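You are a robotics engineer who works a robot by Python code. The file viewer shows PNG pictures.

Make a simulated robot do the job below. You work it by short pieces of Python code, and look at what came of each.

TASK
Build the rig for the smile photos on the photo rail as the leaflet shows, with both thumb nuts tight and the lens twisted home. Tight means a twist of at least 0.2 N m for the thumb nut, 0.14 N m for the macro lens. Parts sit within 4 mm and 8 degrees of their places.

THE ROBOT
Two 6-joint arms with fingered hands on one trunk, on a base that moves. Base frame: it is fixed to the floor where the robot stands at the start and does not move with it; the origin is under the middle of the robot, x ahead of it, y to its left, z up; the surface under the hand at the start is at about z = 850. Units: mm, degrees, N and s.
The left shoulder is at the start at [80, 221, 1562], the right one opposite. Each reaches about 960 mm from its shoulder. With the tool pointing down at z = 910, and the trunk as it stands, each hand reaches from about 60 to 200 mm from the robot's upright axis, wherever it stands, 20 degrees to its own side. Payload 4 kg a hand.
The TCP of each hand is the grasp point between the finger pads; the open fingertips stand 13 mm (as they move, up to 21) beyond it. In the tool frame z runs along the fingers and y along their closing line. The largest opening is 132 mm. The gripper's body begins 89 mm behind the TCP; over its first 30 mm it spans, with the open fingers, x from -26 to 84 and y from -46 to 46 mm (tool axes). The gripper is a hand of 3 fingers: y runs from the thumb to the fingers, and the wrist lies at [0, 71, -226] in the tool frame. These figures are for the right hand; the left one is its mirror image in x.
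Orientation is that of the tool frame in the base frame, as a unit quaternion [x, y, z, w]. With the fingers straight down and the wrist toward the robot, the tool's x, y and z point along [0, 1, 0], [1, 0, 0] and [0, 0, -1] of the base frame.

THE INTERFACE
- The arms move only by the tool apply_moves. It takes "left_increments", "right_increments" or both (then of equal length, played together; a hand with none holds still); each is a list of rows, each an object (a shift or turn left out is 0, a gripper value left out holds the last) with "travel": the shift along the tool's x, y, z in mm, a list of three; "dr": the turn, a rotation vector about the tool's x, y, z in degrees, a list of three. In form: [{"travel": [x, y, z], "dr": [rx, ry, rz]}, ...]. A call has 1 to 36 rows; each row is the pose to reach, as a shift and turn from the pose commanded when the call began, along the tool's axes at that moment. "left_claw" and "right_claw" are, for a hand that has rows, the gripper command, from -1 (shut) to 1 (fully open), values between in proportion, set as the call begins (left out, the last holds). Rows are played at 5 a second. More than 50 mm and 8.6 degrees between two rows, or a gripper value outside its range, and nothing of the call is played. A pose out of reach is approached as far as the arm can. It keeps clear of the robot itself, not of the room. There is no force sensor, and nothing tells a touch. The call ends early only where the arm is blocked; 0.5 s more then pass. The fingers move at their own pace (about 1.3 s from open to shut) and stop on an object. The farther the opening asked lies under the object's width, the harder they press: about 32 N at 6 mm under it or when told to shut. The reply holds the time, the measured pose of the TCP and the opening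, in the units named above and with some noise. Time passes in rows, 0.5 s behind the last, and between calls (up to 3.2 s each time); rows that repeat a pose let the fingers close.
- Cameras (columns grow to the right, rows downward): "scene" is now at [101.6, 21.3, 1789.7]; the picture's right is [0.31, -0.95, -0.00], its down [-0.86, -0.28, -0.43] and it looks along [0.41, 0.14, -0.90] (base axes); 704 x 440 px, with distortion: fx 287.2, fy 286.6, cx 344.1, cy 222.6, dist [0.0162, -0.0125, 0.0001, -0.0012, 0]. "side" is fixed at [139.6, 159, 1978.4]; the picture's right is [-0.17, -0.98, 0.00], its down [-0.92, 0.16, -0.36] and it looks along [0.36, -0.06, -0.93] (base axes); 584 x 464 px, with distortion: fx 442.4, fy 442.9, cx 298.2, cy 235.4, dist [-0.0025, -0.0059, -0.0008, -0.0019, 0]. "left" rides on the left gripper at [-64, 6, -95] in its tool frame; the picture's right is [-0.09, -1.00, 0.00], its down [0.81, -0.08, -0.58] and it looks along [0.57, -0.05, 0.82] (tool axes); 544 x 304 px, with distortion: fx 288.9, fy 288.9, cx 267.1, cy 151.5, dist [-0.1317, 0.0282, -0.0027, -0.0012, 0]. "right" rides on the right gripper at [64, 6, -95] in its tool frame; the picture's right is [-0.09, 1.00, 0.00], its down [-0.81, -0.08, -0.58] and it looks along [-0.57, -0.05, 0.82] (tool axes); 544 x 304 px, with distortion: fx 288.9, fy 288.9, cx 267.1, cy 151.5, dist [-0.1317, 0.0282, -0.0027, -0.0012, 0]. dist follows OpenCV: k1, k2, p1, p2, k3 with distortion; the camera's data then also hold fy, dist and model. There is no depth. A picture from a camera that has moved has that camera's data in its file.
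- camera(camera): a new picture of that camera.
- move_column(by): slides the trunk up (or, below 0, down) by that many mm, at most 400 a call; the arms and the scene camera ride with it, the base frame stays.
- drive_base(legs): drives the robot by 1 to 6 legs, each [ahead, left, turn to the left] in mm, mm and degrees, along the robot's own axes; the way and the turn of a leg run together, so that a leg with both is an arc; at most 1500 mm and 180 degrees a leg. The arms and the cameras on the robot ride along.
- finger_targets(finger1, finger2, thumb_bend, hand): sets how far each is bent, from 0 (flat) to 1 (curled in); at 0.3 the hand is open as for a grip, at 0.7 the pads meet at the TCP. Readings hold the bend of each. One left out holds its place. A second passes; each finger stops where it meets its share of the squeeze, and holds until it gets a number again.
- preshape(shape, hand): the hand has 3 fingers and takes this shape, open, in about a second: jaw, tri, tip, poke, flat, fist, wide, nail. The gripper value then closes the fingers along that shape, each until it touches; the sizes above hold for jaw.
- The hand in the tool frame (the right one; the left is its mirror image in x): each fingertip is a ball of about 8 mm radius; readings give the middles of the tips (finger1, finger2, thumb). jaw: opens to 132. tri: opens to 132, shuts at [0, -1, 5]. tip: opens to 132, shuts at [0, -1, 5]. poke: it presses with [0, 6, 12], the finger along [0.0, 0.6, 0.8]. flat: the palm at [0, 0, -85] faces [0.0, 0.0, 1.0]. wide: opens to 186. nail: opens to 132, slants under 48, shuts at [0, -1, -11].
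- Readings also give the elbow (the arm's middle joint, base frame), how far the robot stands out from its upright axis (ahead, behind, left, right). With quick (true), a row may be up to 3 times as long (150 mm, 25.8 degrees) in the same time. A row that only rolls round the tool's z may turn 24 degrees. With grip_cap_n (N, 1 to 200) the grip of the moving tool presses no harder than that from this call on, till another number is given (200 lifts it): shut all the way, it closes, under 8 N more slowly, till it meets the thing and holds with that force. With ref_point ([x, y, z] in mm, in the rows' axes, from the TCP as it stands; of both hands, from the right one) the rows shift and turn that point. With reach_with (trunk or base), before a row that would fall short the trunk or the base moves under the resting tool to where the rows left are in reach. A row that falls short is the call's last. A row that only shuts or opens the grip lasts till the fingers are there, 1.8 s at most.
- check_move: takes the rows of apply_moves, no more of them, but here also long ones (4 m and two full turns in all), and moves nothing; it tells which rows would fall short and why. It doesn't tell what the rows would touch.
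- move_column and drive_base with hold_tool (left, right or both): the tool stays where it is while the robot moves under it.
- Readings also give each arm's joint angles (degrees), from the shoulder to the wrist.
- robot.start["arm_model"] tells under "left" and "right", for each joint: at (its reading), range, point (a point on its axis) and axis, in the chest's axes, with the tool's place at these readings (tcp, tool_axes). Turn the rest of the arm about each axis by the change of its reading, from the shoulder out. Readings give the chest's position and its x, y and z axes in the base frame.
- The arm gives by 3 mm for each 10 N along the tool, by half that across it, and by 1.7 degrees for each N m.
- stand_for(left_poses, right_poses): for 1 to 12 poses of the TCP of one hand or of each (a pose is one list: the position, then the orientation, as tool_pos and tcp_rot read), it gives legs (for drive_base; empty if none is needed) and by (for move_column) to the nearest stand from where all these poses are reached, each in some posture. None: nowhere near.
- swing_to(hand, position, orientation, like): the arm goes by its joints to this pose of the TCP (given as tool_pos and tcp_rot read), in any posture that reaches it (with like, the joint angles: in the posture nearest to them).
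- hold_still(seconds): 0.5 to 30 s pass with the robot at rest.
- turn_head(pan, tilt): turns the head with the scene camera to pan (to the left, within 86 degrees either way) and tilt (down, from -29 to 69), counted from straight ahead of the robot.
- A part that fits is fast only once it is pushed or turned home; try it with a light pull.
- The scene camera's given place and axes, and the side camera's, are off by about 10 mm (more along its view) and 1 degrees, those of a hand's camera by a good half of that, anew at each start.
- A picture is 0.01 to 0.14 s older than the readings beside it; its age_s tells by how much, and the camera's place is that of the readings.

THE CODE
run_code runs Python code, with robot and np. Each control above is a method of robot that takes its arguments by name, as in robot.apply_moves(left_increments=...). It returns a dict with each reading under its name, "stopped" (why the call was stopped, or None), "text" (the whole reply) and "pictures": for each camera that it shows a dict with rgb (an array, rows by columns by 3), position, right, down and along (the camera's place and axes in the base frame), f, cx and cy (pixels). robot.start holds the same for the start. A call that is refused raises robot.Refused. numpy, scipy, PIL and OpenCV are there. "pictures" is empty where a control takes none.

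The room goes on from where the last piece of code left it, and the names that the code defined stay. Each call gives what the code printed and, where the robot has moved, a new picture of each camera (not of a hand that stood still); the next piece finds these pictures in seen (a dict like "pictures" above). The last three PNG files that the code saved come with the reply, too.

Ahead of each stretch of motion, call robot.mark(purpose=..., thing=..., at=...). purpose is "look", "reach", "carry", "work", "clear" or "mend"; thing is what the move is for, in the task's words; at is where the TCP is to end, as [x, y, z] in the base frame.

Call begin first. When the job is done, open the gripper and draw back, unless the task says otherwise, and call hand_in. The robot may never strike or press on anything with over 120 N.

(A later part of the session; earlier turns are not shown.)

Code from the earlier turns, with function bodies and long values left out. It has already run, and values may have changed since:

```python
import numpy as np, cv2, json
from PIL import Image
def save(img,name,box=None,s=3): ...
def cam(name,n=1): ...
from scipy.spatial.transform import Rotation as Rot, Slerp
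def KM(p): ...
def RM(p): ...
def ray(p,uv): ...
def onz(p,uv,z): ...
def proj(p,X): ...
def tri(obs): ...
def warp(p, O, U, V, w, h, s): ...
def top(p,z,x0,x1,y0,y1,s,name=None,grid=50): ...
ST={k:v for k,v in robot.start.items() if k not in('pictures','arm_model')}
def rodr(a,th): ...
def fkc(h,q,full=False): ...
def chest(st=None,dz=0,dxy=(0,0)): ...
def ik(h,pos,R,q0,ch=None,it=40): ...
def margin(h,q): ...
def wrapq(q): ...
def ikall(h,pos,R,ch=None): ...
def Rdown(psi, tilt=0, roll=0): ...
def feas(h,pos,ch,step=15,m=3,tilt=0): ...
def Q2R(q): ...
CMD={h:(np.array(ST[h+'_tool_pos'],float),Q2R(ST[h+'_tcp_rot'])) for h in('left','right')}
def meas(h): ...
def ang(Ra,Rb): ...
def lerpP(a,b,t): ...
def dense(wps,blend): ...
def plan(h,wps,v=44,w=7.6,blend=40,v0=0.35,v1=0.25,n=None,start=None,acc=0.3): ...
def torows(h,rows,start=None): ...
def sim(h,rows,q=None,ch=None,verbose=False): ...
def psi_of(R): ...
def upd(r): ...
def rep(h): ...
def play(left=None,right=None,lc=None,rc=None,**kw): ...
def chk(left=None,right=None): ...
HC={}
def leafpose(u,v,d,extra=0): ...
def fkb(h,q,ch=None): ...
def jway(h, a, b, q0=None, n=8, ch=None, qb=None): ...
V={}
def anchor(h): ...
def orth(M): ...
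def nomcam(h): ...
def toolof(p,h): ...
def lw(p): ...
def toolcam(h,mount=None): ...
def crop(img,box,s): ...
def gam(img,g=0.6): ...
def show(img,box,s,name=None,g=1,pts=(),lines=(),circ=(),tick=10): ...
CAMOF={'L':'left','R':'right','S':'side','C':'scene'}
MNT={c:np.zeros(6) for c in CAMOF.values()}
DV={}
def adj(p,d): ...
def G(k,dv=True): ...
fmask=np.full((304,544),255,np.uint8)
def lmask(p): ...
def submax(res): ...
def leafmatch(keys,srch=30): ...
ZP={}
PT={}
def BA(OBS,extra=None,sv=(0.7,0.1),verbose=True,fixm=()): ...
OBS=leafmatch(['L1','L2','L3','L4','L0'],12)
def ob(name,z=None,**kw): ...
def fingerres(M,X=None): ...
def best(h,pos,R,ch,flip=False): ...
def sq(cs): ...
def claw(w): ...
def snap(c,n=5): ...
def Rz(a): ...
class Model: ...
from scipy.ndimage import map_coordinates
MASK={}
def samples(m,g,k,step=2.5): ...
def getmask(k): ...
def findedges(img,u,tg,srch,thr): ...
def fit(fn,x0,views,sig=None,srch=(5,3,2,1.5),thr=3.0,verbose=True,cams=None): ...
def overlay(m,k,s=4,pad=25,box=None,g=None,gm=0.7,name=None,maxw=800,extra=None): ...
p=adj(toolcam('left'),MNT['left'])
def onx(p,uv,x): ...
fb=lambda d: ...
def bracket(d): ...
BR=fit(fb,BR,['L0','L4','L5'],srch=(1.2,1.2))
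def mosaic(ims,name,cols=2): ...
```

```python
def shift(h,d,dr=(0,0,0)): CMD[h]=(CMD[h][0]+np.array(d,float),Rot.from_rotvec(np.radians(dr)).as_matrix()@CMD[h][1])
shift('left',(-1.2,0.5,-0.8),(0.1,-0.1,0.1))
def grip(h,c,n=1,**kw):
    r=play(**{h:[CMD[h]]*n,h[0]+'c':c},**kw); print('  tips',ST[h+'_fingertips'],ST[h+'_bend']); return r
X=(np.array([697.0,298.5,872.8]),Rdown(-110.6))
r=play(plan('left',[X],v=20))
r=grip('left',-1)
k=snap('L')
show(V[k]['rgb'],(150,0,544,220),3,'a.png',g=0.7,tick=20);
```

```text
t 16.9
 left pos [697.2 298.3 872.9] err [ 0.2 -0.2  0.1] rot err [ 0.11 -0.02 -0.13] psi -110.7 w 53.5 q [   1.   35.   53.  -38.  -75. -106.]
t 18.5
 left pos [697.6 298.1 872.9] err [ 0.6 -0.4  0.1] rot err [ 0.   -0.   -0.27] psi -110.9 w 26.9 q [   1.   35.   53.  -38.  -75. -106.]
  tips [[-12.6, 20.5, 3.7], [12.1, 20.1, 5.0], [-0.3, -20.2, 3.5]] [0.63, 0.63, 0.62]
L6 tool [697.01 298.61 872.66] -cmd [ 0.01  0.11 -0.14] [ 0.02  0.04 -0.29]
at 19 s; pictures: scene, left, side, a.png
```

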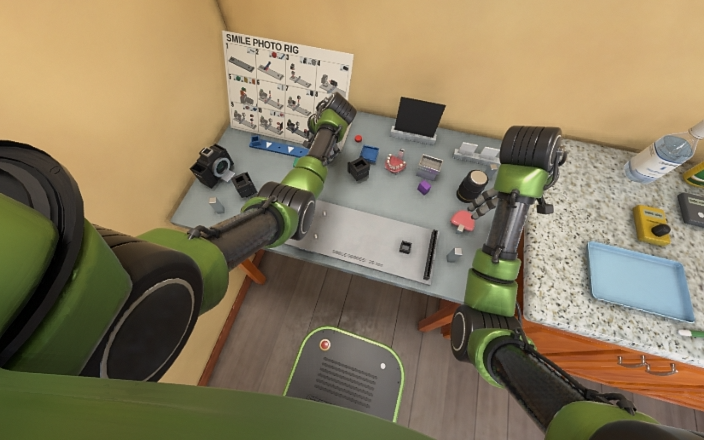

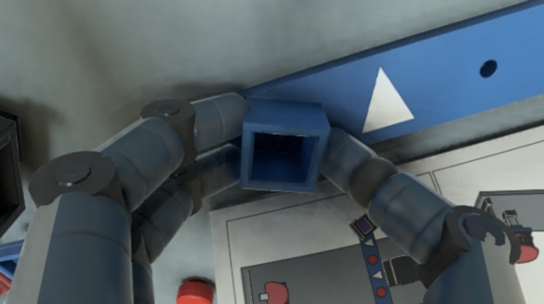

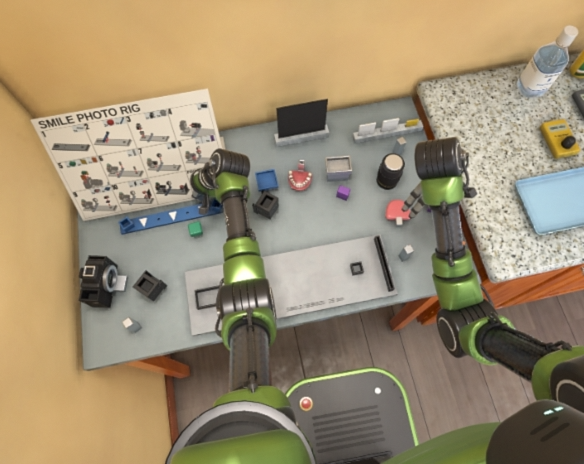

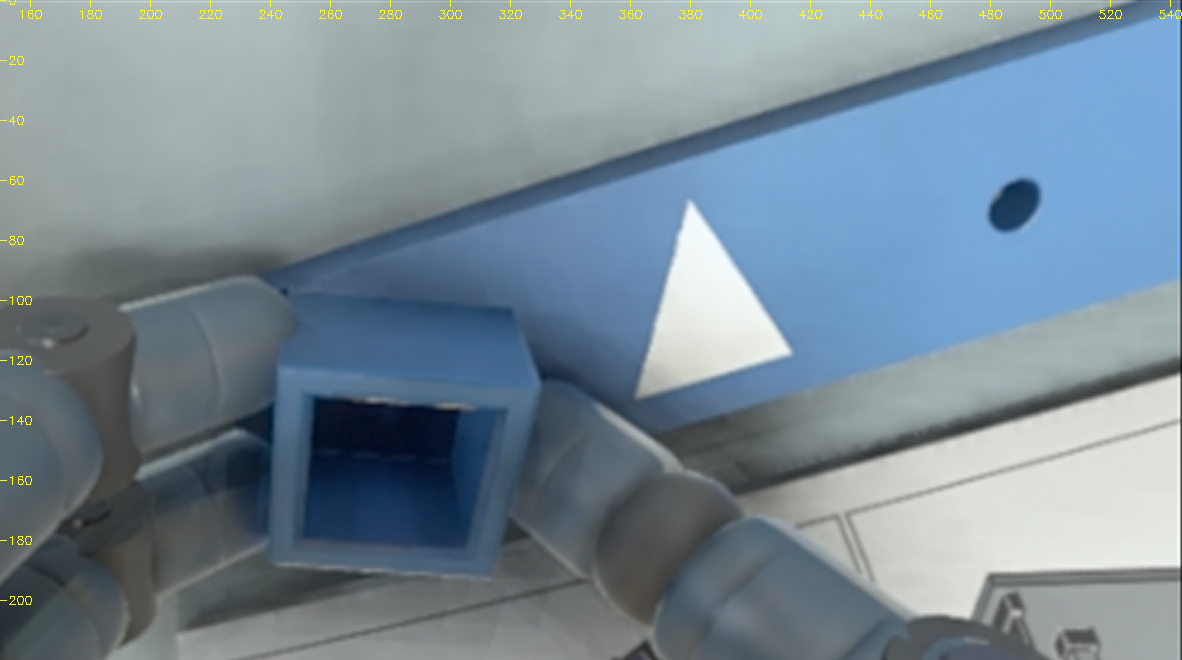

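```python
def polymask(k,*polys):
    H,Wd=V[k]['rgb'].shape[:2]; m=np.full((H,Wd),255,np.uint8)
    for p in polys: cv2.fillPoly(m,[np.array(p,np.int32)],0)
    MASK[k]=m
    return m
def posed(m,base):
    # 6-dof change about the base pose (p,R)
    return lambda d:m.moved(base[0]+[d['x'],d['y'],d['z']],Rot.from_rotvec(np.radians([d['rx'],d['ry'],d['rz']])).as_matrix()@base[1])
Z6=dict(x=0,y=0,z=0,rx=0,ry=0,rz=0)
def applyd(base,d): return base[0]+[d['x'],d['y'],d['z']],Rot.from_rotvec(np.radians([d['rx'],d['ry'],d['rz']])).as_matrix()@base[1]
def mul(a,b): return a[0]+a[1]@b[0],a[1]@b[1]
def inv(a): return -a[1].T@a[0],a[1].T
def eul(R): return Rot.from_matrix(R).as_euler('ZYX',degrees=True)
def toolG(k):
    # tool pose that goes with the adjusted view
    return toolof(adj(V[k],DV.get(k,np.zeros(6))),CAMOF[k[0]])
mB=bracket(BR).moved((0,-BR['s'],0),np.eye(3))   # origin under the held socket
TB=(np.array([BR['x'],BR['y'],BR['z']])+Rz(BR['a'])@[0,BR['s'],0],Rz(BR['a']))
mk=polymask('L6',[[0,150],[100,95],[235,86],[253,108],[240,125],[238,190],[130,304],[0,304]],[[331,122],[350,122],[544,230],[544,304],[430,304],[320,180]])
d=fit(posed(mB,TB),Z6,['L6']); GB=mul(inv(toolG('L6')),applyd(TB,d)); print(GB[0],eul(GB[1]))
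robot.mark(purpose='carry',thing='flash bracket',at=[568,213,880])
r=play(plan('left',[(CMD['left'][0]+[-3,0,45],CMD['left'][1])],v=16))
print(ST['left_fingertips'])
k=snap('L'); MASK[k]=mk; ks=snap('S'); kc=snap('C')
T0=mul(toolG(k),GB); d=fit(posed(mB,T0),Z6,[k],srch=(8,5,3,1.5)); T1=applyd(T0,d); print(T1[0],eul(T1[1]))
mosaic([overlay(posed(mB,T0)(d),k,maxw=900),overlay(posed(mB,T0)(d),kc,s=6,maxw=700)],'a.png')
```

```text
x=-0.90(0.10) y=0.46(0.04) z=1.31(0.17) rx=-0.41(0.15) ry=0.32(0.17) rz=-0.09(0.09) | n {'L6': (503, 505)} med 0.13
[-0.98 -0.02 13.44] [ 155.56    0.3  -179.59]
t 20.3
 left pos [693.7 298.3 917.8] err [-0.3 -0.2  0. ] rot err [-0.07  0.25 -0.27] psi -110.9 w 26.9 q [   1.   34.   62.  -37.  -82. -111.]
[[-12.6, 20.5, 3.7], [11.6, 18.6, 5.1], [-0.3, -20.2, 3.5]]
L7 tool [693.41 298.72 917.75] -cmd [-0.59  0.22 -0.05] [-0.06  0.21 -0.25]
x=0.11(0.10) y=-0.22(0.04) z=-0.35(0.16) rx=-0.98(0.15) ry=-0.24(0.17) rz=0.51(0.09) | n {'L7': (495, 500)} med 0.25
[692.56 298.85 903.97] [-175.91   -0.35    1.45]
at 20 s; pictures: scene, left, side, a.png
```

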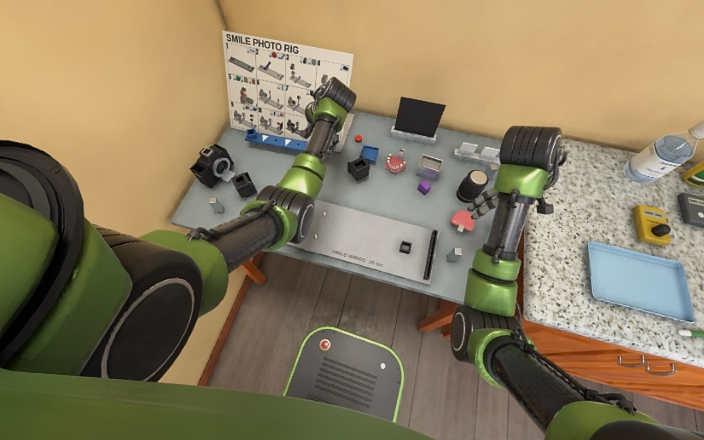

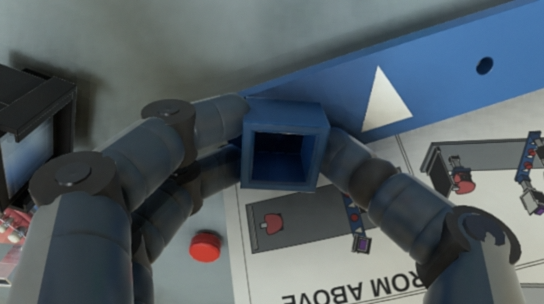

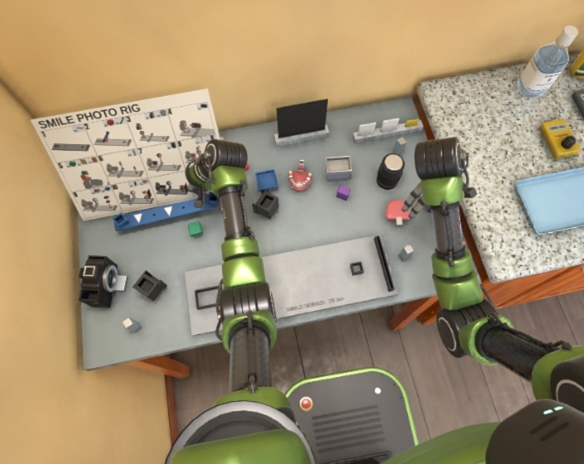

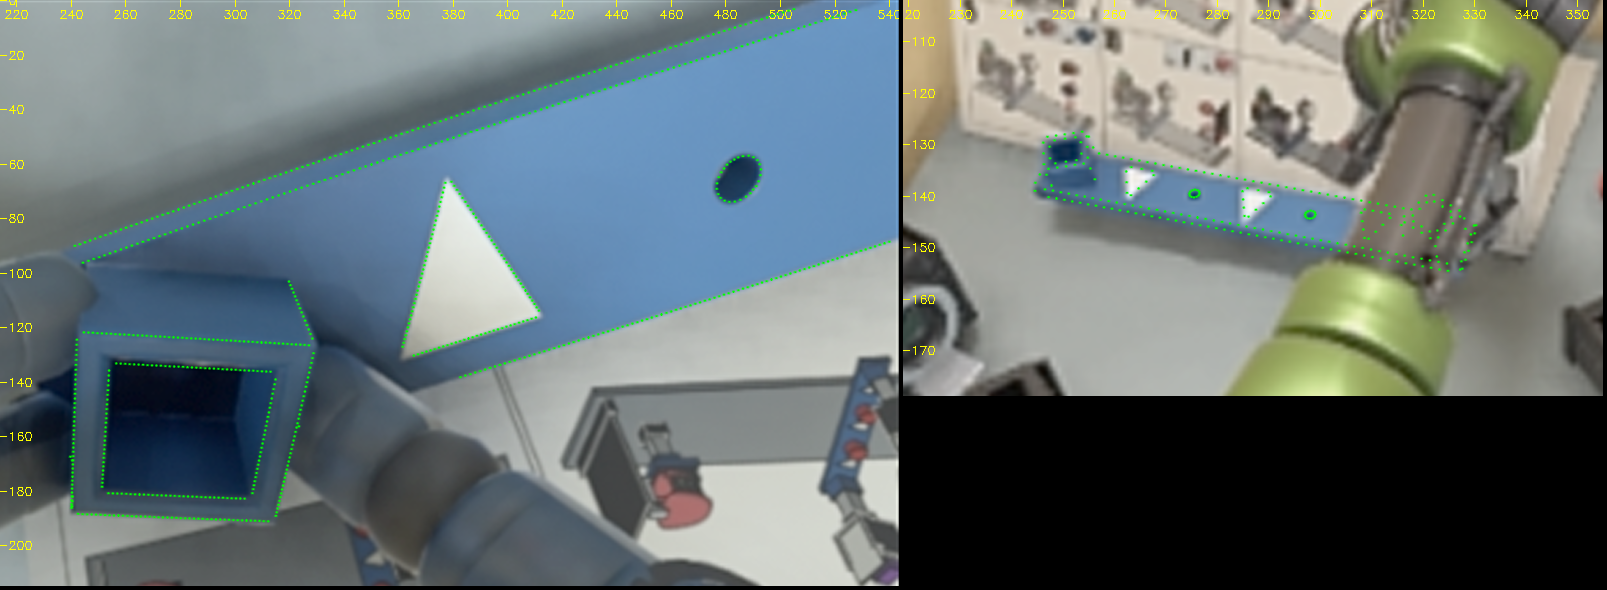

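```python
GB=mul(inv(toolG('L7')),T1)
def toolfor(T,Gr): return mul(T,inv(Gr))
def camat(h,T):
    p=dict(V['L1']); t,R=HC[h]; p['position']=T[0]+T[1]@t; p['right'],p['down'],p['along']=(T[1]@R).T; return adj(p,MNT[h])
studs=np.array([[480,215.5,880],[399,213.6,880]])
for dz in(120,150):
    ch=chest(dz=dz); s0=(CMD['left'][0]+[0,0,dz],CMD['left'][1])
    X1=toolfor((np.array([590,130,950.]),Rz(271.3)),GB); X2=toolfor((np.array([564.5,217.4,945.]),Rz(271.3)),GB); X3=toolfor((np.array([564.5,217.4,869.]),Rz(271.3)),GB)
    m=(np.array([660,215,1030.]),lerpP(s0,X1,0.3)[1])
    rows=plan('left',[m,X1],start=s0,v=36,w=6); q=sim('left',rows,ch=ch); q=sim('left',[X2],q,ch); sim('left',[X3],q,ch)
for X in(X1,X2): print(X[0],proj(camat('left',X),studs))
for T in rows[::2]:
    Tb=mul(T,GB); print(T[0],Tb[0]+Tb[1]@[0,-273,-7])
```

```text
left rows 17 min margin -6 at 16, end -6, ik err 0.0, max dq 7 end q [ -12.   39.   42.   -9. -121.  -14.]
left rows 1 min margin -9 at 0, end -9, ik err 0.0, max dq 14 end q [  -3.   30.   56.  -16. -124.  -25.]
left rows 1 min margin 9 at 0, end 9, ik err 0.0, max dq 27 end q [  -3.   38.   29.  -13. -106.  -20.]
left rows 17 min margin 3 at 14, end 3, ik err 0.0, max dq 7 end q [ -12.   43.   29.   -8. -112.  -13.]
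left rows 1 min margin -3 at 0, end -3, ik err 0.0, max dq 19 end q [  -3.   31.   48.  -15. -118.  -23.]
left rows 1 min margin 6 at 0, end 6, ik err 17.3, max dq 40 end q [ -3.  46.   8. -13. -93. -17.]
[590.52 130.77 963.78] [[446.8  134.61]
 [547.25 102.47]]
[565.02 218.17 958.78] [[411.01  28.6 ]
 [543.7  -13.69]]
[ 691.28  291.83 1064.78] [ 659.92  562.98 1037.46]
[ 678.86  261.33 1050.97] [ 602.99  523.6  1024.34]
[ 663.46  224.59 1033.99] [ 535.01  465.62 1008.31]
[ 649.33  202.06 1019.83] [473.82 411.45 995.15]
[ 635.73  185.58 1006.87] [420.72 354.29 983.2 ]
[622.13 169.09 993.91] [376.86 289.85 971.22]
[608.53 152.61 980.95] [343.56 220.2  959.16]
[595.96 137.36 968.96] [322.9  153.11 947.91]
[590.52 130.77 963.78] [317.07 123.81 943.  ]
at 20 s; pictures: none, as the robot has not moved
```

```python
q0=[-3,0,0,0,0,0,0]; q0=np.array([-3,35,0,45,-15,-115,-22.])
for dz,dx in[(110,0),(120,0),(130,0),(140,0),(156,20),(156,40)]:
    ch=chest(dz=dz,dxy=(dx,0)); s=''
    for (x,y,z) in[(565,218,880),(565,218,900),(565,218,915),(565,218,930),(565,218,945),(575,130,920),(575,130,935),(590,130,935),(600,140,950)]:
        q,e=ik('left',(x,y,z),X2[1],q0,ch); s+=' [%d j6 %d el %d%s]'%(z,q[5],q[3],' X' if e>1 else '')
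    print(dz,dx,s)
```

```text
110 0  [880 j6 -108 el 33] [900 j6 -114 el 41] [915 j6 -117 el 46] [930 j6 -120 el 51] [945 j6 -123 el 55] [920 j6 -115 el 37] [935 j6 -119 el 43] [935 j6 -115 el 34] [950 j6 -117 el 35]
120 0  [880 j6 -104 el 26] [900 j6 -111 el 37] [915 j6 -115 el 43] [930 j6 -118 el 48] [945 j6 -121 el 52] [920 j6 -112 el 33] [935 j6 -117 el 39] [935 j6 -112 el 30] [950 j6 -114 el 31]
130 0  [880 j6 -96 el 12] [900 j6 -108 el 33] [915 j6 -112 el 39] [930 j6 -116 el 45] [945 j6 -119 el 49] [920 j6 -109 el 27] [935 j6 -114 el 35] [935 j6 -108 el 22] [950 j6 -110 el 25]
140 0  [880 j6 -96 el 14 X] [900 j6 -104 el 26] [915 j6 -109 el 35] [930 j6 -114 el 41] [945 j6 -117 el 46] [920 j6 -103 el 17] [935 j6 -111 el 30] [935 j6 -104 el 16 X] [950 j6 -103 el 12]
156 20  [880 j6 -95 el 15 X] [900 j6 -105 el 32] [915 j6 -109 el 39] [930 j6 -113 el 45] [945 j6 -117 el 50] [920 j6 -106 el 27] [935 j6 -112 el 36] [935 j6 -106 el 24] [950 j6 -109 el 27]
156 40  [880 j6 -103 el 33] [900 j6 -109 el 42] [915 j6 -113 el 48] [930 j6 -116 el 53] [945 j6 -119 el 57] [920 j6 -112 el 40] [935 j6 -116 el 45] [935 j6 -113 el 38] [950 j6 -115 el 40]
at 20 s; pictures: none, as the robot has not moved
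```

```python
dz=122; ch=chest(dz=dz); s0=(CMD['left'][0]+[0,0,dz],CMD['left'][1])
X1=toolfor((np.array([592,130,923.]),Rz(271.3)),GB)
m=(np.array([655,205,985.]),lerpP(s0,X1,0.4)[1])
rows=plan('left',[m,X1],start=s0,v=36,w=6); q=sim('left',rows,ch=ch); print(proj(camat('left',X1),studs))
for T in rows[::2]:
    Tb=mul(T,GB); print(T[0],Tb[0]+Tb[1]@[0,-273,-7])
def column(by,hold=None):
    z0=ST['chest position'][2]
    r=robot.move_column(by=by,**({'hold_tool':hold} if hold else {})); upd(r)
    for h in('left','right'):
        if hold not in(h,'both'): CMD[h]=(CMD[h][0]+[0,0,by],CMD[h][1])
        rep(h)
    print('t',ST['time_s'],r['stopped'],ST['chest position']); return r
column(dz,'right')
rows=plan('left',[m,X1],v=36,w=6); r=chk(rows)
if 'short' not in r['text']:
    r=play(rows); k=snap('L'); MASK[k]=mk; snap('S'); snap('C'); print(ST['chest position'])
    show(V[k]['rgb'],(0,0,544,304),3,'a.png',g=0.8,tick=20,pts=proj(G(k),studs))
```

```text
left rows 17 min margin 3 at 16, end 3, ik err 0.0, max dq 7 end q [ -12.   43.   28.   -8. -112.  -12.]
[[469.82 154.8 ]
 [581.6  118.94]]
[ 691.66  292.9  1036.52] [ 660.3   564.05 1009.19]
[ 680.98  267.28 1021.5 ] [605.1  529.55 994.87]
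[ 667.62  235.26 1002.73] [539.17 476.29 977.06]
[654.1  205.98 985.38] [478.6  415.37 960.7 ]
[639.95 187.12 973.38] [424.94 355.84 949.72]
[625.69 170.17 962.38] [380.42 290.93 939.69]
[611.42 153.22 951.37] [346.45 220.82 929.58]
[598.22 137.55 941.18] [325.16 153.3  920.13]
[592.52 130.77 936.78] [319.07 123.81 916.  ]
 left pos [ 695.2  298.6 1038.9] err [ 1.2  0.1 -0.9] rot err [-0.07  0.25 -0.27] psi -110.9 w 26.9 q [   1.   34.   62.  -37.  -81. -111.]
 right pos [ 558.3 -229.5 1042.1] err [ 0.7 -1.3 -0.8] rot err [0. 0. 0.] psi 120.0 w 131.7 q [  -7.   11.   99.  -36.  -91. -120.]
t 22.9 None [4.5, 1.5, 1553.6]
every row is in reach
left fingertips at the last pose, as now bent (base frame): [[606.0, 113.0, 932.0], [615.0, 135.0, 930.0], [575.0, 140.0, 933.0]]
t 28.1
 left pos [593.1 131.2 935.1] err [ 0.58  0.43 -1.68] rot err [-0.09 -0.17 -0.19] psi -23.8 w 27.2 q [ -12.   41.   33.   -8. -114.  -13.]
L8 tool [593.29 131.33 935.47] -cmd [ 0.78  0.56 -1.31] [-0.11 -0.09 -0.16]
[4.6, -0.7, 1552.8]
at 28 s; pictures: scene, left, side, a.png
```

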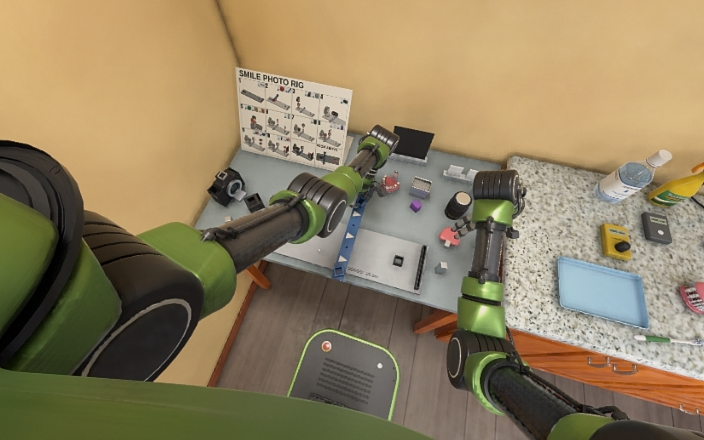

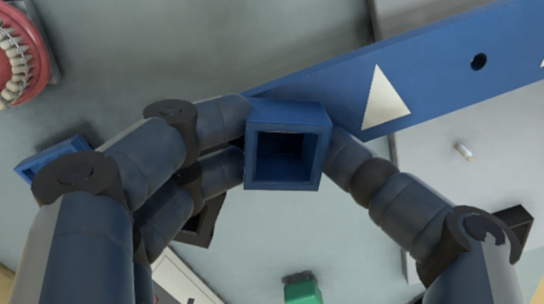

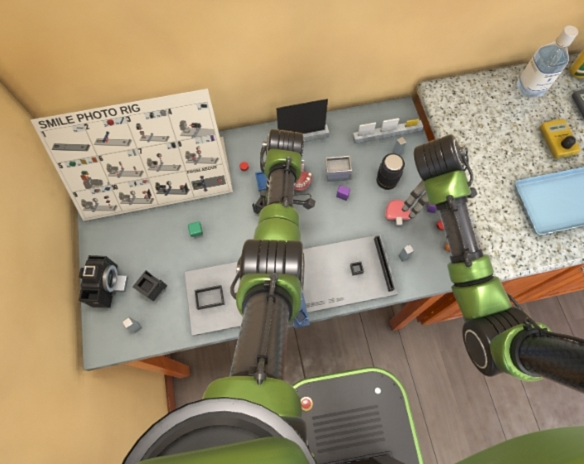

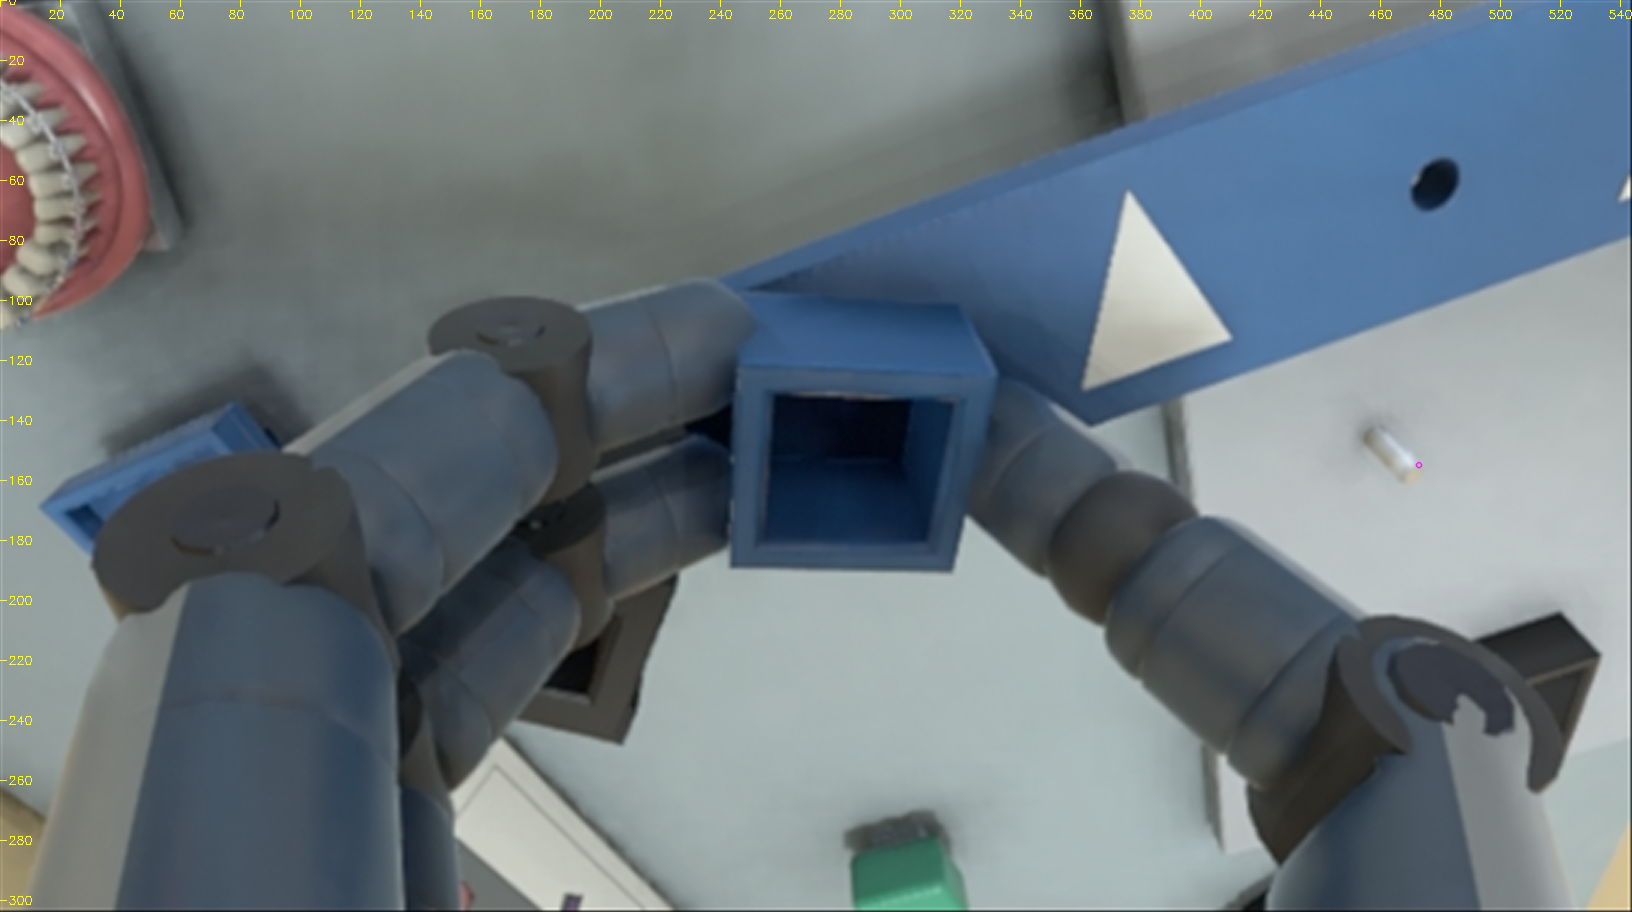

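```python
import inspect
OBJ={};EDG={}
def prep(k):
    if 'prep' not in V[k]: V[k]['prep']=cv2.GaussianBlur((255*(V[k]['rgb']/255.)**0.7).astype(np.float32),(0,0),0.5)
    return V[k]['prep']
def addobj(name,fn,x,views,prior=None,srch=1.5,thr=3.0):
    OBJ[name]=[fn,dict(x),dict(prior or {})]
    for key in [q for q in EDG if q[0]==name]: del EDG[key]
    for k in views: regrab(name,k,srch,thr)
def regrab(name,k,srch=1.5,thr=3.0):
    fn,x,_=OBJ[name]; I,T,u,tg=samples(fn(x),G(k),k)
    if len(I):
        e,nr,ok=findedges(prep(k),u,tg,srch,thr)
        if ok.sum()>2: EDG[(name,k)]=(I[ok],T[ok],e[ok],nr[ok])
def GBA(iters=4,sv=(0.5,0.09),verbose=True,se=1.0,show_=()):
    views=sorted({k for o in OBS.values() for k in o}|{k for _,k in EDG}); cams=list(MNT); hv=[k for k in views if k[0] in'LRC']
    idx={};n=0
    for c in cams: idx[c]=n;n+=6
    for k in hv: idx[k]=n;n+=6; DV.setdefault(k,np.zeros(6))
    for o in OBJ: idx['o'+o]=n;n+=len(OBJ[o][1])
    names=[q for q in OBS if len(OBS[q])>1 or q in ZP]
    for q in names:
        idx['p'+q]=n;n+=3
        if q not in PT: PT[q]=tri([(G(k),uv) for k,uv in OBS[q].items()])[0]
    for it in range(iters):
        H=np.zeros((n,n)); b=np.zeros(n); stats={}
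        def acc(cols,J,r,w):
            cols=np.array(cols); H[np.ix_(cols,cols)]+=J.T@(J*w[:,None]); b[cols]+=J.T@(w*r)
        gs={k:[G(k)]+[adj(V[k],MNT[CAMOF[k[0]]]+DV.get(k,0)+1e-3*np.eye(6)[j]) for j in range(6)] for k in views}
        def camcols(k,Jc):
            c=list(range(idx[CAMOF[k[0]]],idx[CAMOF[k[0]]]+6))
            return (c+list(range(idx[k],idx[k]+6)),np.c_[Jc,Jc]) if k in idx else (c,Jc)
        for o,(fn,x,pr) in OBJ.items():
            ms=[fn(x)]+[fn({**x,a:x[a]+1e-3}) for a in x]; oc=list(range(idx['o'+o],idx['o'+o]+len(x)))
            for (o2,k),(I,T,e,nr) in EDG.items():
                if o2!=o: continue
                def pts(m): Sg=m.segs(gs[k][0]['position']); return Sg[I,0]+(Sg[I,1]-Sg[I,0])*T[:,None]
                f=lambda g,X:((proj(g,X)-e)*nr).sum(1)
                X0=pts(ms[0]); r=f(gs[k][0],X0); Jo=np.array([(f(gs[k][0],pts(m))-r)/1e-3 for m in ms[1:]]).T; Jc=np.array([(f(g,X0)-r)/1e-3 for g in gs[k][1:]]).T
                cc,Jc=camcols(k,Jc); acc(oc+cc,np.c_[Jo,Jc],r,1/(1+(r/0.5)**2)/se**2); stats[(o,k)]=np.median(np.abs(r))
            for j,a in enumerate(x):
                mu,sg=pr.get(a,(x[a],30)); acc([oc[j]],np.ones((1,1)),np.array([x[a]-mu]),np.array([1/sg**2]))
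        for k in views:
            qs=[q for q in names if k in OBS[q]]
            if not qs: continue
            X=np.array([PT[q] for q in qs]); uv=np.array([OBS[q][k] for q in qs]); u0=proj(gs[k][0],X); r=u0-uv
            Jc=np.stack([(proj(g,X)-u0)/1e-3 for g in gs[k][1:]],-1); Jp=np.stack([(proj(gs[k][0],X+1e-3*np.eye(3)[j])-u0)/1e-3 for j in range(3)],-1)
            for i,q in enumerate(qs):
                s_=0.3 if q.startswith('lf') else 0.5; cc,J=camcols(k,Jc[i]); acc(list(range(idx['p'+q],idx['p'+q]+3))+cc,np.c_[Jp[i],J],r[i],np.ones(2)/s_**2/(1+(r[i]**2).sum()/(4*s_**2)))
                if (r[i]**2).sum()>1.5 and it==iters-1: print('  off',q,k,r[i])
        for q in names:
            if q in ZP: acc([idx['p'+q]+2],np.ones((1,1)),np.array([PT[q][2]-ZP[q][0]]),np.array([1/ZP[q][1]**2]))
        for c in cams: acc(range(idx[c],idx[c]+6),np.eye(6),MNT[c],1/(np.array([4,4,7,.5,.5,.5]) if c in('left','right') else np.array([8,8,14,1,1,1.]))**2)
        for k in hv: acc(range(idx[k],idx[k]+6),np.eye(6),DV[k],1/np.array([sv[0]*(1.5 if k[0]=='C' or 'tool' not in V[k] else 1)]*3+[sv[1]]*3)**2)
        r=fingerres(MNT); J=np.array([(fingerres({**MNT,c:MNT[c]+1e-3*np.eye(6)[j]})-r)/1e-3 for c in('left','right') for j in range(6)]).T
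        acc(list(range(idx['left'],idx['left']+6))+list(range(idx['right'],idx['right']+6)),J,r,np.ones(len(r))*0.5)
        H+=1e-6*np.eye(n); dx=-np.linalg.solve(H,b)
        for c in cams: MNT[c]=MNT[c]+dx[idx[c]:idx[c]+6]
        for k in hv: DV[k]=DV[k]+dx[idx[k]:idx[k]+6]
        for o in OBJ:
            for j,a in enumerate(OBJ[o][1]): OBJ[o][1][a]+=dx[idx['o'+o]+j]
        for q in names: PT[q]=PT[q]+dx[idx['p'+q]:idx['p'+q]+3]
    sd=np.sqrt(np.diag(np.linalg.inv(H)))
    if verbose:
        for c in cams: print(c,MNT[c],'+-',sd[idx[c]:idx[c]+6])
        print('worst',[(k,round(v,2)) for k,v in sorted(stats.items(),key=lambda a:-a[1])[:4]])
    for o in show_: print(o,' '.join('%s=%.2f(%.2f)'%(a,v,sd[idx['o'+o]+j]) for j,(a,v) in enumerate(OBJ[o][1].items())))
def O(n): return OBJ[n][1]
def OM(n): return OBJ[n][0](OBJ[n][1])
addobj('br0',fb,BR,['L0','L4','L5','L6'])
MASK['R1']=np.ascontiguousarray(fmask[:,::-1]); MASK['R1']=polymask('R1',[[0,200],[70,140],[125,140],[125,304],[0,304]],[[425,90],[480,90],[544,160],[544,304],[410,304],[412,140]]); MASK['R0']=MASK['R1']
def rail(d):
    # local: x from the camera end to the model end, origin between the studs
    m=Model().box(((d['x0']+d['x1'])/2,0),d['x1']-d['x0'],d['w'],d['zt'],d['z'])
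    m.box((d['mx'],0),d['mo'],d['mo'],d['z'],d['mh']); m.rect((d['mx'],0),d['mi'],d['mi'],d['mh'])
    m.box((d['bx'],0),d['bw'],d['bl'],d['z'],d['bh'])
    m.box((d['cx'],0),d['cl'],d['cw'],d['z'],d['ch'],bot=False,vert=True)
    for s_ in(1,-1): m.cylinder((0,s_*d['hs']),d['sr'],d['z'],d['sh'],n=10)
    return m.moved((d['x'],d['y'],0),Rz(d['a']))
RL=dict(x=439.5,y=214.5,a=271.3,x0=-180,x1=356,w=168,zt=851,z=861,mx=267,mo=29,mi=21,mh=880,bx=341,bw=16,bl=155,bh=878,cx=-125,cl=70,cw=50,ch=875,hs=40.3,sr=3,sh=879)
mosaic([overlay(rail(RL),'R1',maxw=800),overlay(rail(RL),'L8',maxw=800,box=(340,0,544,304)),overlay(rail(RL),'S5',maxw=900),overlay(rail(RL),'C5',maxw=900)],'a.png')
```

```text
at 28 s; pictures: a.png
```

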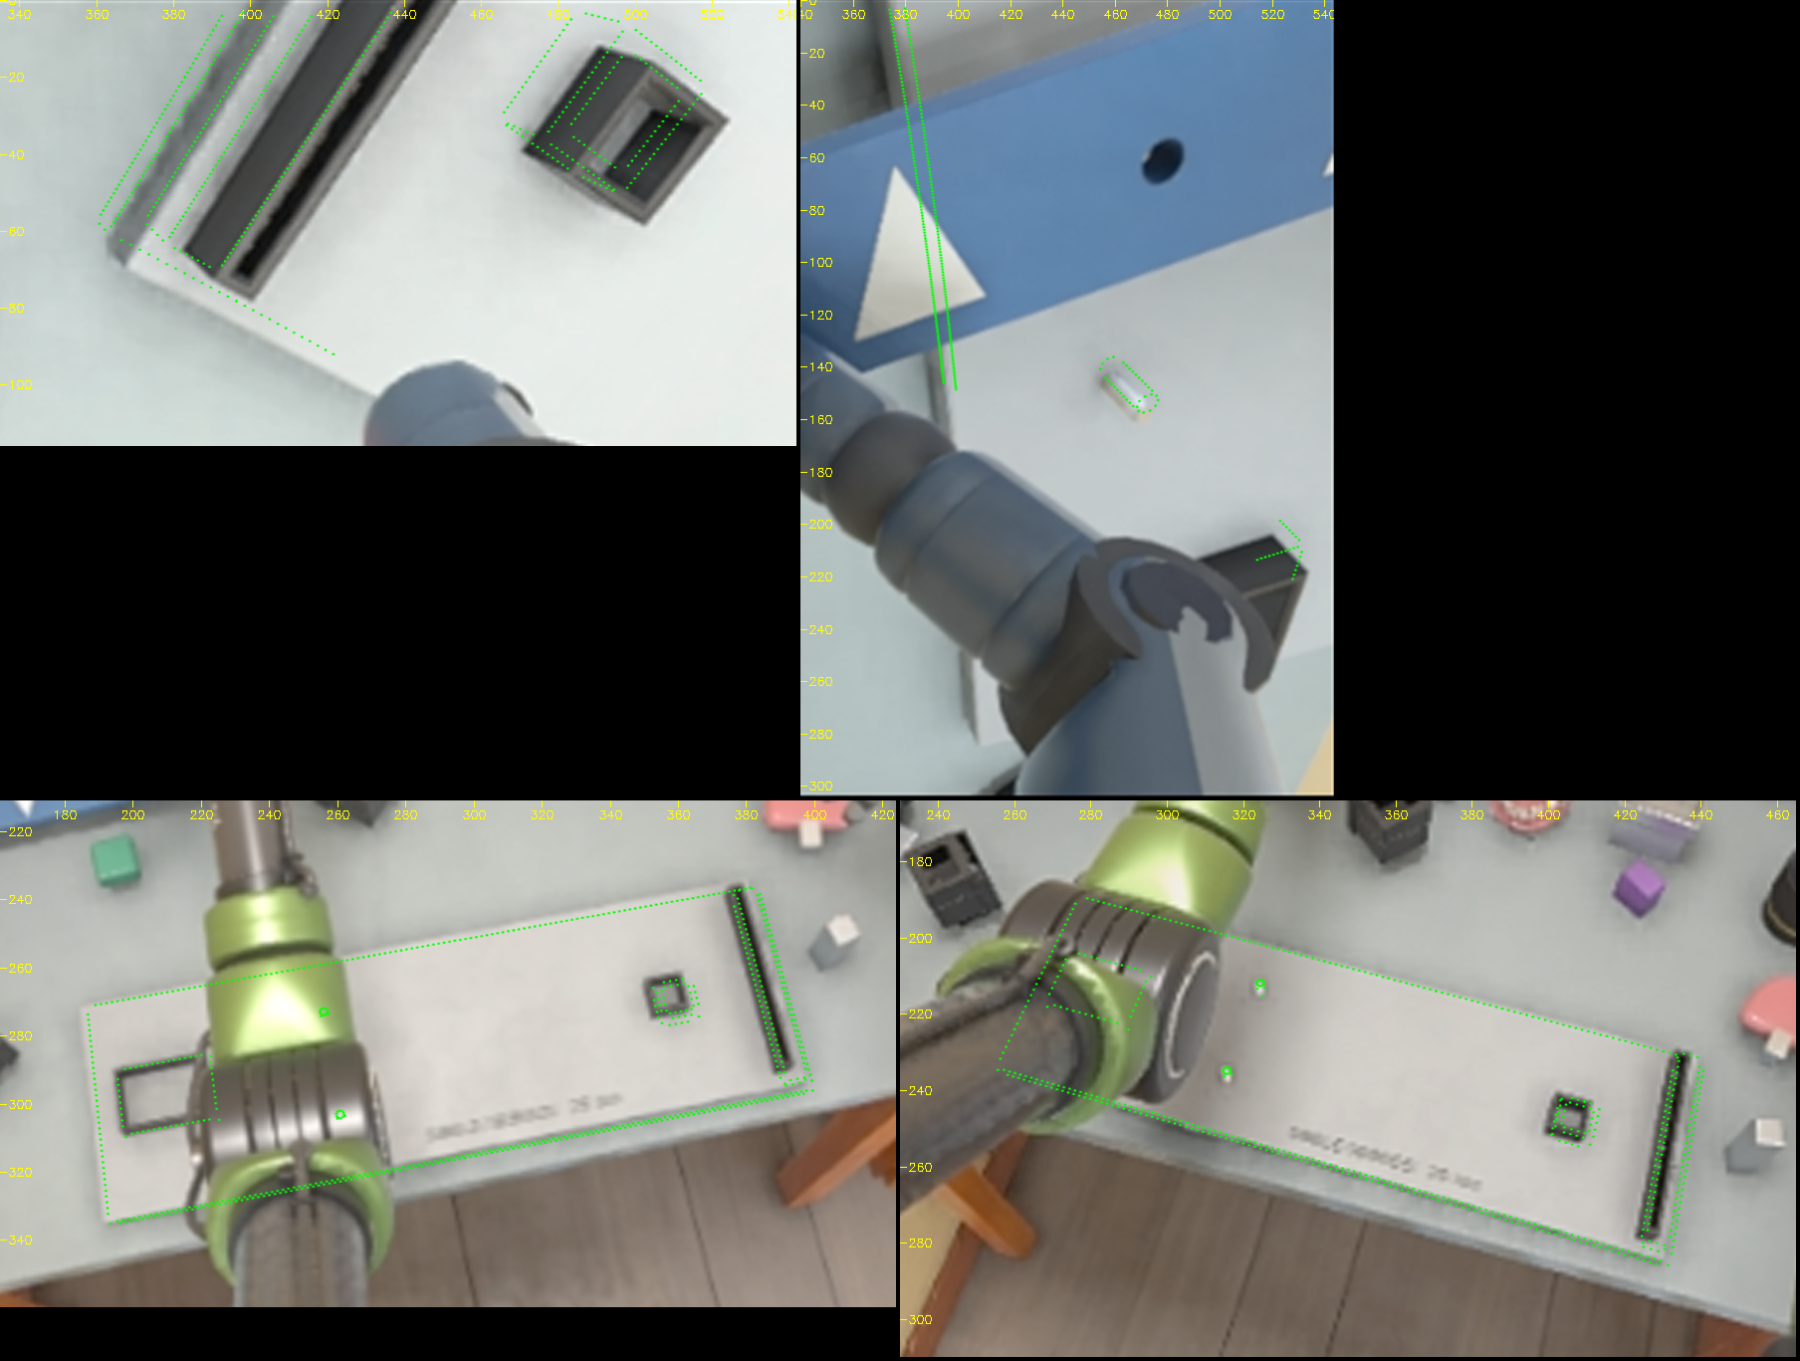

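```python
r180=lambda x,y:(543-(x-1)/3,303-(y-1)/3)
f3=lambda x,y:((x-1)/3,(y-1)/3)
ob('ms',R1=(503.5,37.0),S4=(356.6,268.2),C4=(405.5,246.2))
ob('nutR',R0=(162.8,132.8),S0=(442,224.8),C0=(479.2,262.8))
ob('p2a',R0=f3(744,380),R1=r180(1092,677)); ob('p2b',R0=f3(722,451),R1=r180(1145,726)); ob('p2c',R0=f3(610,417),R1=r180(1070,791)); ob('p2d',R0=f3(627,347),R1=r180(1020,742))
ob('pBa',R0=f3(1483,180),R1=r180(1080,231)); ob('pBb',R0=f3(1486,262),R1=r180(1131,233)); ob('pBc',R0=f3(1572,232),R1=r180(1127,203)); ob('pBd',R0=f3(1577,146),R1=r180(1079,200))
ob('lfc',L4=(88.2,57.6),L5=(219.3,166.3),L8=(168,245.7),L0=(353.8,84.2),S4=(231.5,192.5))
ob('lenstop',R1=r180(917,236),S1=(393.7,161.7),C1=(462.3,199.7))
ob('nutL',L5=(205.8,254.3),L7=(204.8,248.5))
GBA()
for n in('ms','nutR','p2a','p2b','p2c','p2d','pBa','pBb','pBc','pBd','lfc','lenstop','nutL'): print(n,PT[n])
```

```text
left [-4.77 -2.21  7.55 -0.11  0.05  0.24] +- [0.46 0.67 0.92 0.08 0.09 0.1 ]
right [-1.94 -3.63 -2.15  0.28  0.34 -0.91] +- [0.76 1.04 1.27 0.17 0.2  0.15]
side [ 1.84  1.07  0.05  0.07 -0.37 -0.34] +- [7.1  7.09 3.87 0.33 0.32 0.19]
scene [-1.69 -3.61 10.86  0.47 -0.1  -0.1 ] +- [6.18 6.22 4.5  0.37 0.33 0.26]
worst [(('br0', 'L4'), np.float64(0.16)), (('br0', 'L0'), np.float64(0.14)), (('br0', 'L6'), np.float64(0.13)), (('br0', 'L5'), np.float64(0.1))]
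ms [447.76 -44.15 883.82]
nutR [ 535.08 -303.9   863.61]
p2a [ 614.44 -291.08  885.72]
p2b [ 606.01 -310.48  888.22]
p2c [ 578.34 -295.86  890.3 ]
p2d [ 586.17 -278.    887.41]
pBa [ 769.83 -235.31  919.81]
pBb [ 776.89 -253.18  920.01]
pBc [ 796.11 -247.51  918.93]
pBd [ 790.54 -229.52  917.8 ]
lfc [734.11 251.52 857.11]
lenstop [ 700.83 -192.32  952.98]
nutL [809.36 209.15 863.  ]
at 28 s; pictures: none, as the robot has not moved
```

```python
ZT=851.0
def boxf(d): return Model().box((d['x'],d['y']),d['l'],d['w'],d['z0'],d['z1'],d['a'])
def nutf(d): return Model().cylinder((d['x'],d['y']),d['r'],d['z0'],d['z1'],n=20)
polymask('R0',[[0,200],[70,140],[125,140],[125,304],[0,304]],[[425,90],[480,90],[544,160],[544,304],[410,304],[412,140]],[[315,0],[480,0],[465,45],[410,60],[350,45]])
P2=fit(boxf,dict(x=596,y=-294,l=31,w=19,z0=851,z1=888,a=-25),['R0','R1'],sig={'z0':1})
PB=fit(boxf,dict(x=783.3,y=-241.4,l=20,w=20,z0=851,z1=919,a=18),['R0','R1'],sig={'z0':1},srch=(3,2,1.5))
NR=fit(nutf,dict(x=535,y=-304,r=13,z0=851,z1=863.6),['R0'],sig={'z0':0.1})
NL=fit(nutf,dict(x=809.4,y=209.2,r=13,z0=851,z1=863.6),['L0','L5','L7'],sig={'z0':2})
polymask('L8',[[0,150],[100,95],[235,86],[330,60],[544,-5],[544,84],[372,145],[400,165],[470,200],[498,210],[525,255],[544,304],[410,304],[410,250],[320,190],[238,190],[130,304],[0,304]],[[372,0],[372,40],[544,0],[544,-10],[480,0],[372,40],[235,86],[330,60]][:0]+[[372,38],[490,0],[544,0],[544,84],[372,145]])
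polymask('S6',[[236,120],[310,120],[312,464],[228,464]])
polymask('S4',[[195,180],[235,180],[255,300],[275,340],[275,464],[205,464],[203,260]])
polymask('C4',[[265,150],[312,150],[300,215],[300,262],[230,300],[220,210]])
RL.update(x=441.5,y=216,mx=260.5,bx=335,x1=354,x0=-183,cx=-126,mh=883)
RL=fit(rail,RL,['R1','L8','S4','S6','C4'],sig={'zt':0.5,'z':2,'hs':0.1,'sr':0.3},srch=(4,3,2,1.5))
mosaic([overlay(rail(RL),'R1',maxw=700),overlay(rail(RL),'L8',maxw=600,box=(340,0,544,304)),overlay(boxf(P2),'R0',s=6,pad=8),overlay(boxf(P2),'R1',s=6,pad=8),overlay(boxf(PB),'R0',s=5,pad=8),overlay(boxf(PB),'R1',s=6,pad=8),overlay(nutf(NR),'R0',s=6,pad=8),overlay(nutf(NL),'L5',s=6,pad=8)],'a.png',4)
```

```text
x=596.14(0.18) y=-294.88(0.17) l=31.37(0.36) w=20.53(0.24) z0=852.07(0.57) z1=888.18(0.37) a=-24.36(0.68) | n {'R0': (64, 64), 'R1': (58, 58)} med 0.23
x=782.12(0.46) y=-241.23(0.18) l=19.89(0.27) w=19.38(0.26) z0=851.53(0.92) z1=920.16(0.53) a=19.77(0.91) | n {'R0': (84, 91), 'R1': (65, 67)} med 0.19
x=535.27(0.49) y=-304.51(0.59) r=12.61(0.23) z0=851.00(0.10) z1=867.19(1.09) | n {'R0': (37, 38)} med 0.26
x=809.23(0.30) y=209.04(0.18) r=12.45(0.12) z0=852.07(0.47) z1=866.25(0.32) | n {'L0': (33, 34), 'L5': (42, 42), 'L7': (36, 36)} med 0.35
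x=443.31(0.11) y=213.95(0.39) a=271.61(0.03) x0=-183.20(0.55) x1=351.85(0.43) w=166.46(0.22) zt=852.69(0.34) z=862.66(0.27) mx=256.83(0.48) mo=28.21(0.31) mi=28.52(0.36) mh=883.25(0.39) bx=331.50(0.42) bw=17.21(0.24) bl=149.52(0.87) bh=875.39(0.38) cx=-125.91(0.74) cl=69.78(1.17) cw=48.78(1.32) ch=877.71(0.63) hs=40.28(0.10) sr=2.84(0.17) sh=879.31(0.54) | n {'R1': (283, 299), 'L8': (176, 226), 'S4': (363, 366), 'S6': (332, 334), 'C4': (299, 299)} med 0.35
at 28 s; pictures: a.png
```

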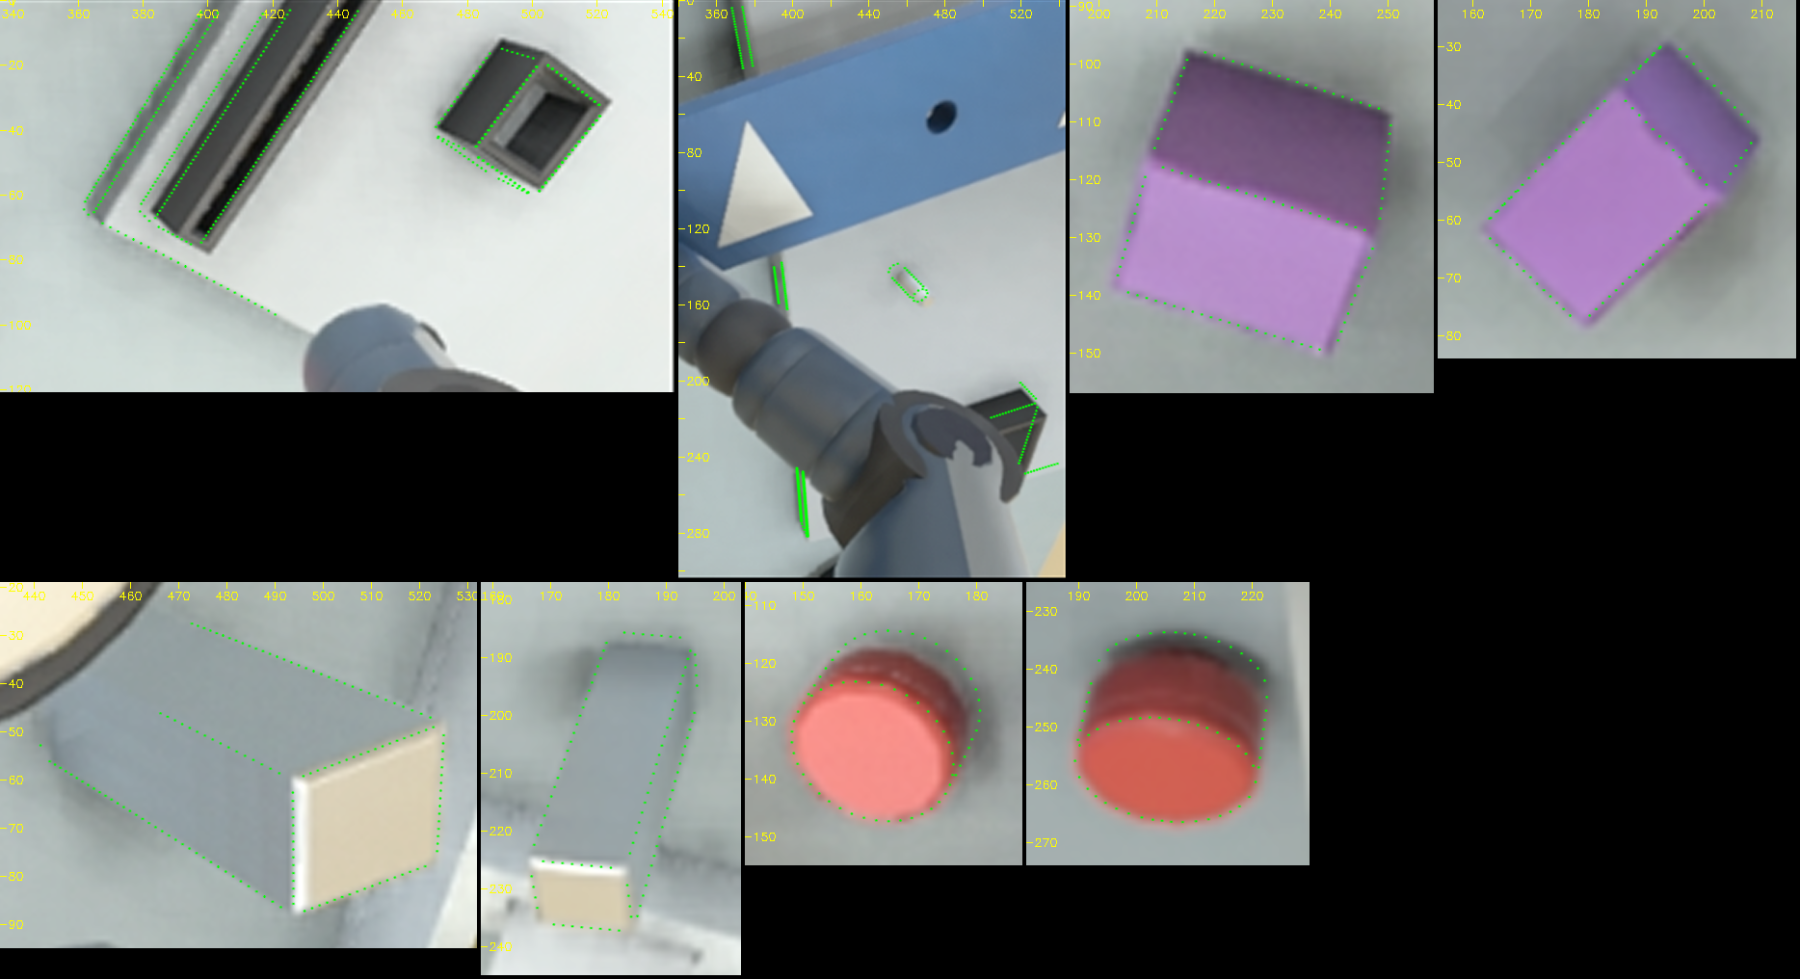

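```python
for n in('p2a','p2b','p2c','p2d','pBa','pBb','pBc','pBd','nutL','nutR','h2','lenstop'): OBS.pop(n,None)
RL.update(mi=21,cx=-128,ch=879,bw=15,mh=883)
addobj('rail',rail,RL,['R1','L8','S4','S6','C4'],prior={'zt':(851,1),'hs':(40.3,.2),'sr':(2.8,.3),'mi':(21,0.3),'mo':(28.5,0.3),'bw':(15,1)},srch=4)
addobj('p2',boxf,P2,['R0','R1'],prior={'z0':(851,0.8)},srch=2); addobj('pB',boxf,PB,['R0','R1'],prior={'z0':(851,0.8)},srch=2)
def nutf(d): return Model().cylinder((d['x'],d['y']),d['r'],d['z0']+4,d['z1'],n=20,bot=False)
addobj('nutL',nutf,NL,['L0','L5','L7','S6','C4'],prior={'z0':(851,0.1)}); addobj('nutR',nutf,dict(NR,z1=866),['R0','S0','C0'],prior={'z0':(851,0.1),'r':(12.5,0.2)})
for sr in(3,3,2,1.5):
    GBA(2,verbose=False)
    for (o,k) in list(EDG): regrab(o,k,sr if o=='rail' else 1.5)
GBA(2,show_=list(OBJ))
mosaic([overlay(OM('rail'),'R1',maxw=700),overlay(OM('rail'),'L8',s=10,box=(440,125,490,175)),overlay(OM('rail'),'L8',s=5,box=(380,190,544,304))],'a.png',3)
```

```text
left [-4.59 -2.74  8.83 -0.07  0.02  0.24] +- [0.39 0.56 0.73 0.08 0.08 0.08]
right [-0.26 -4.23  0.25  0.4  -0.23 -0.79] +- [0.75 0.85 0.99 0.19 0.2  0.17]
side [-0.06 -2.08 -2.51 -0.1  -0.29 -0.13] +- [5.34 6.   2.93 0.29 0.25 0.1 ]
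scene [ 0.74 -5.62  9.86  0.3  -0.2  -0.  ] +- [5.23 4.52 2.99 0.27 0.31 0.17]
worst [(('rail', 'C4'), np.float64(0.37)), (('nutL', 'C4'), np.float64(0.33)), (('rail', 'S6'), np.float64(0.29)), (('nutR', 'S0'), np.float64(0.28))]
br0 x=689.09(0.53) y=423.95(0.53) z=857.81(0.93) a=183.59(0.10) w=37.94(0.12) L=294.33(0.81) t=7.40(0.14) s=125.19(0.35) so=28.54(0.11) si=20.43(0.10) sh=19.65(0.13) sa=24.64(0.24) hs=40.27(0.20) hr=3.50(0.10) ts=82.20(0.25) tx1=14.14(0.24) tx0=-12.31(0.08) tw=11.22(0.10)
rail x=443.45(0.69) y=214.81(0.93) a=271.55(0.10) x0=-184.17(0.88) x1=354.99(1.02) w=167.70(0.49) zt=853.22(0.79) z=861.93(0.81) mx=260.22(0.97) mo=28.52(0.20) mi=20.94(0.25) mh=881.09(0.92) bx=332.43(0.99) bw=14.33(0.26) bl=150.69(1.02) bh=873.63(0.89) cx=-127.05(0.90) cl=69.85(1.23) cw=50.63(1.28) ch=874.93(1.08) hs=40.23(0.18) sr=2.78(0.16) sh=877.16(0.98)
p2 x=595.58(0.67) y=-295.81(0.70) l=31.03(0.38) w=20.75(0.29) z0=850.63(0.70) z1=886.05(0.80) a=-24.42(0.79)
pB x=782.38(1.41) y=-243.68(0.83) l=19.92(0.32) w=19.40(0.28) z0=850.95(0.74) z1=916.66(0.89) a=19.19(0.92)
nutL x=809.55(0.62) y=209.15(0.50) r=12.54(0.13) z0=851.00(0.10) z1=864.73(1.03)
nutR x=534.72(0.93) y=-304.31(1.15) r=12.55(0.15) z0=851.00(0.10) z1=866.06(1.70)
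at 28 s; pictures: a.png
```

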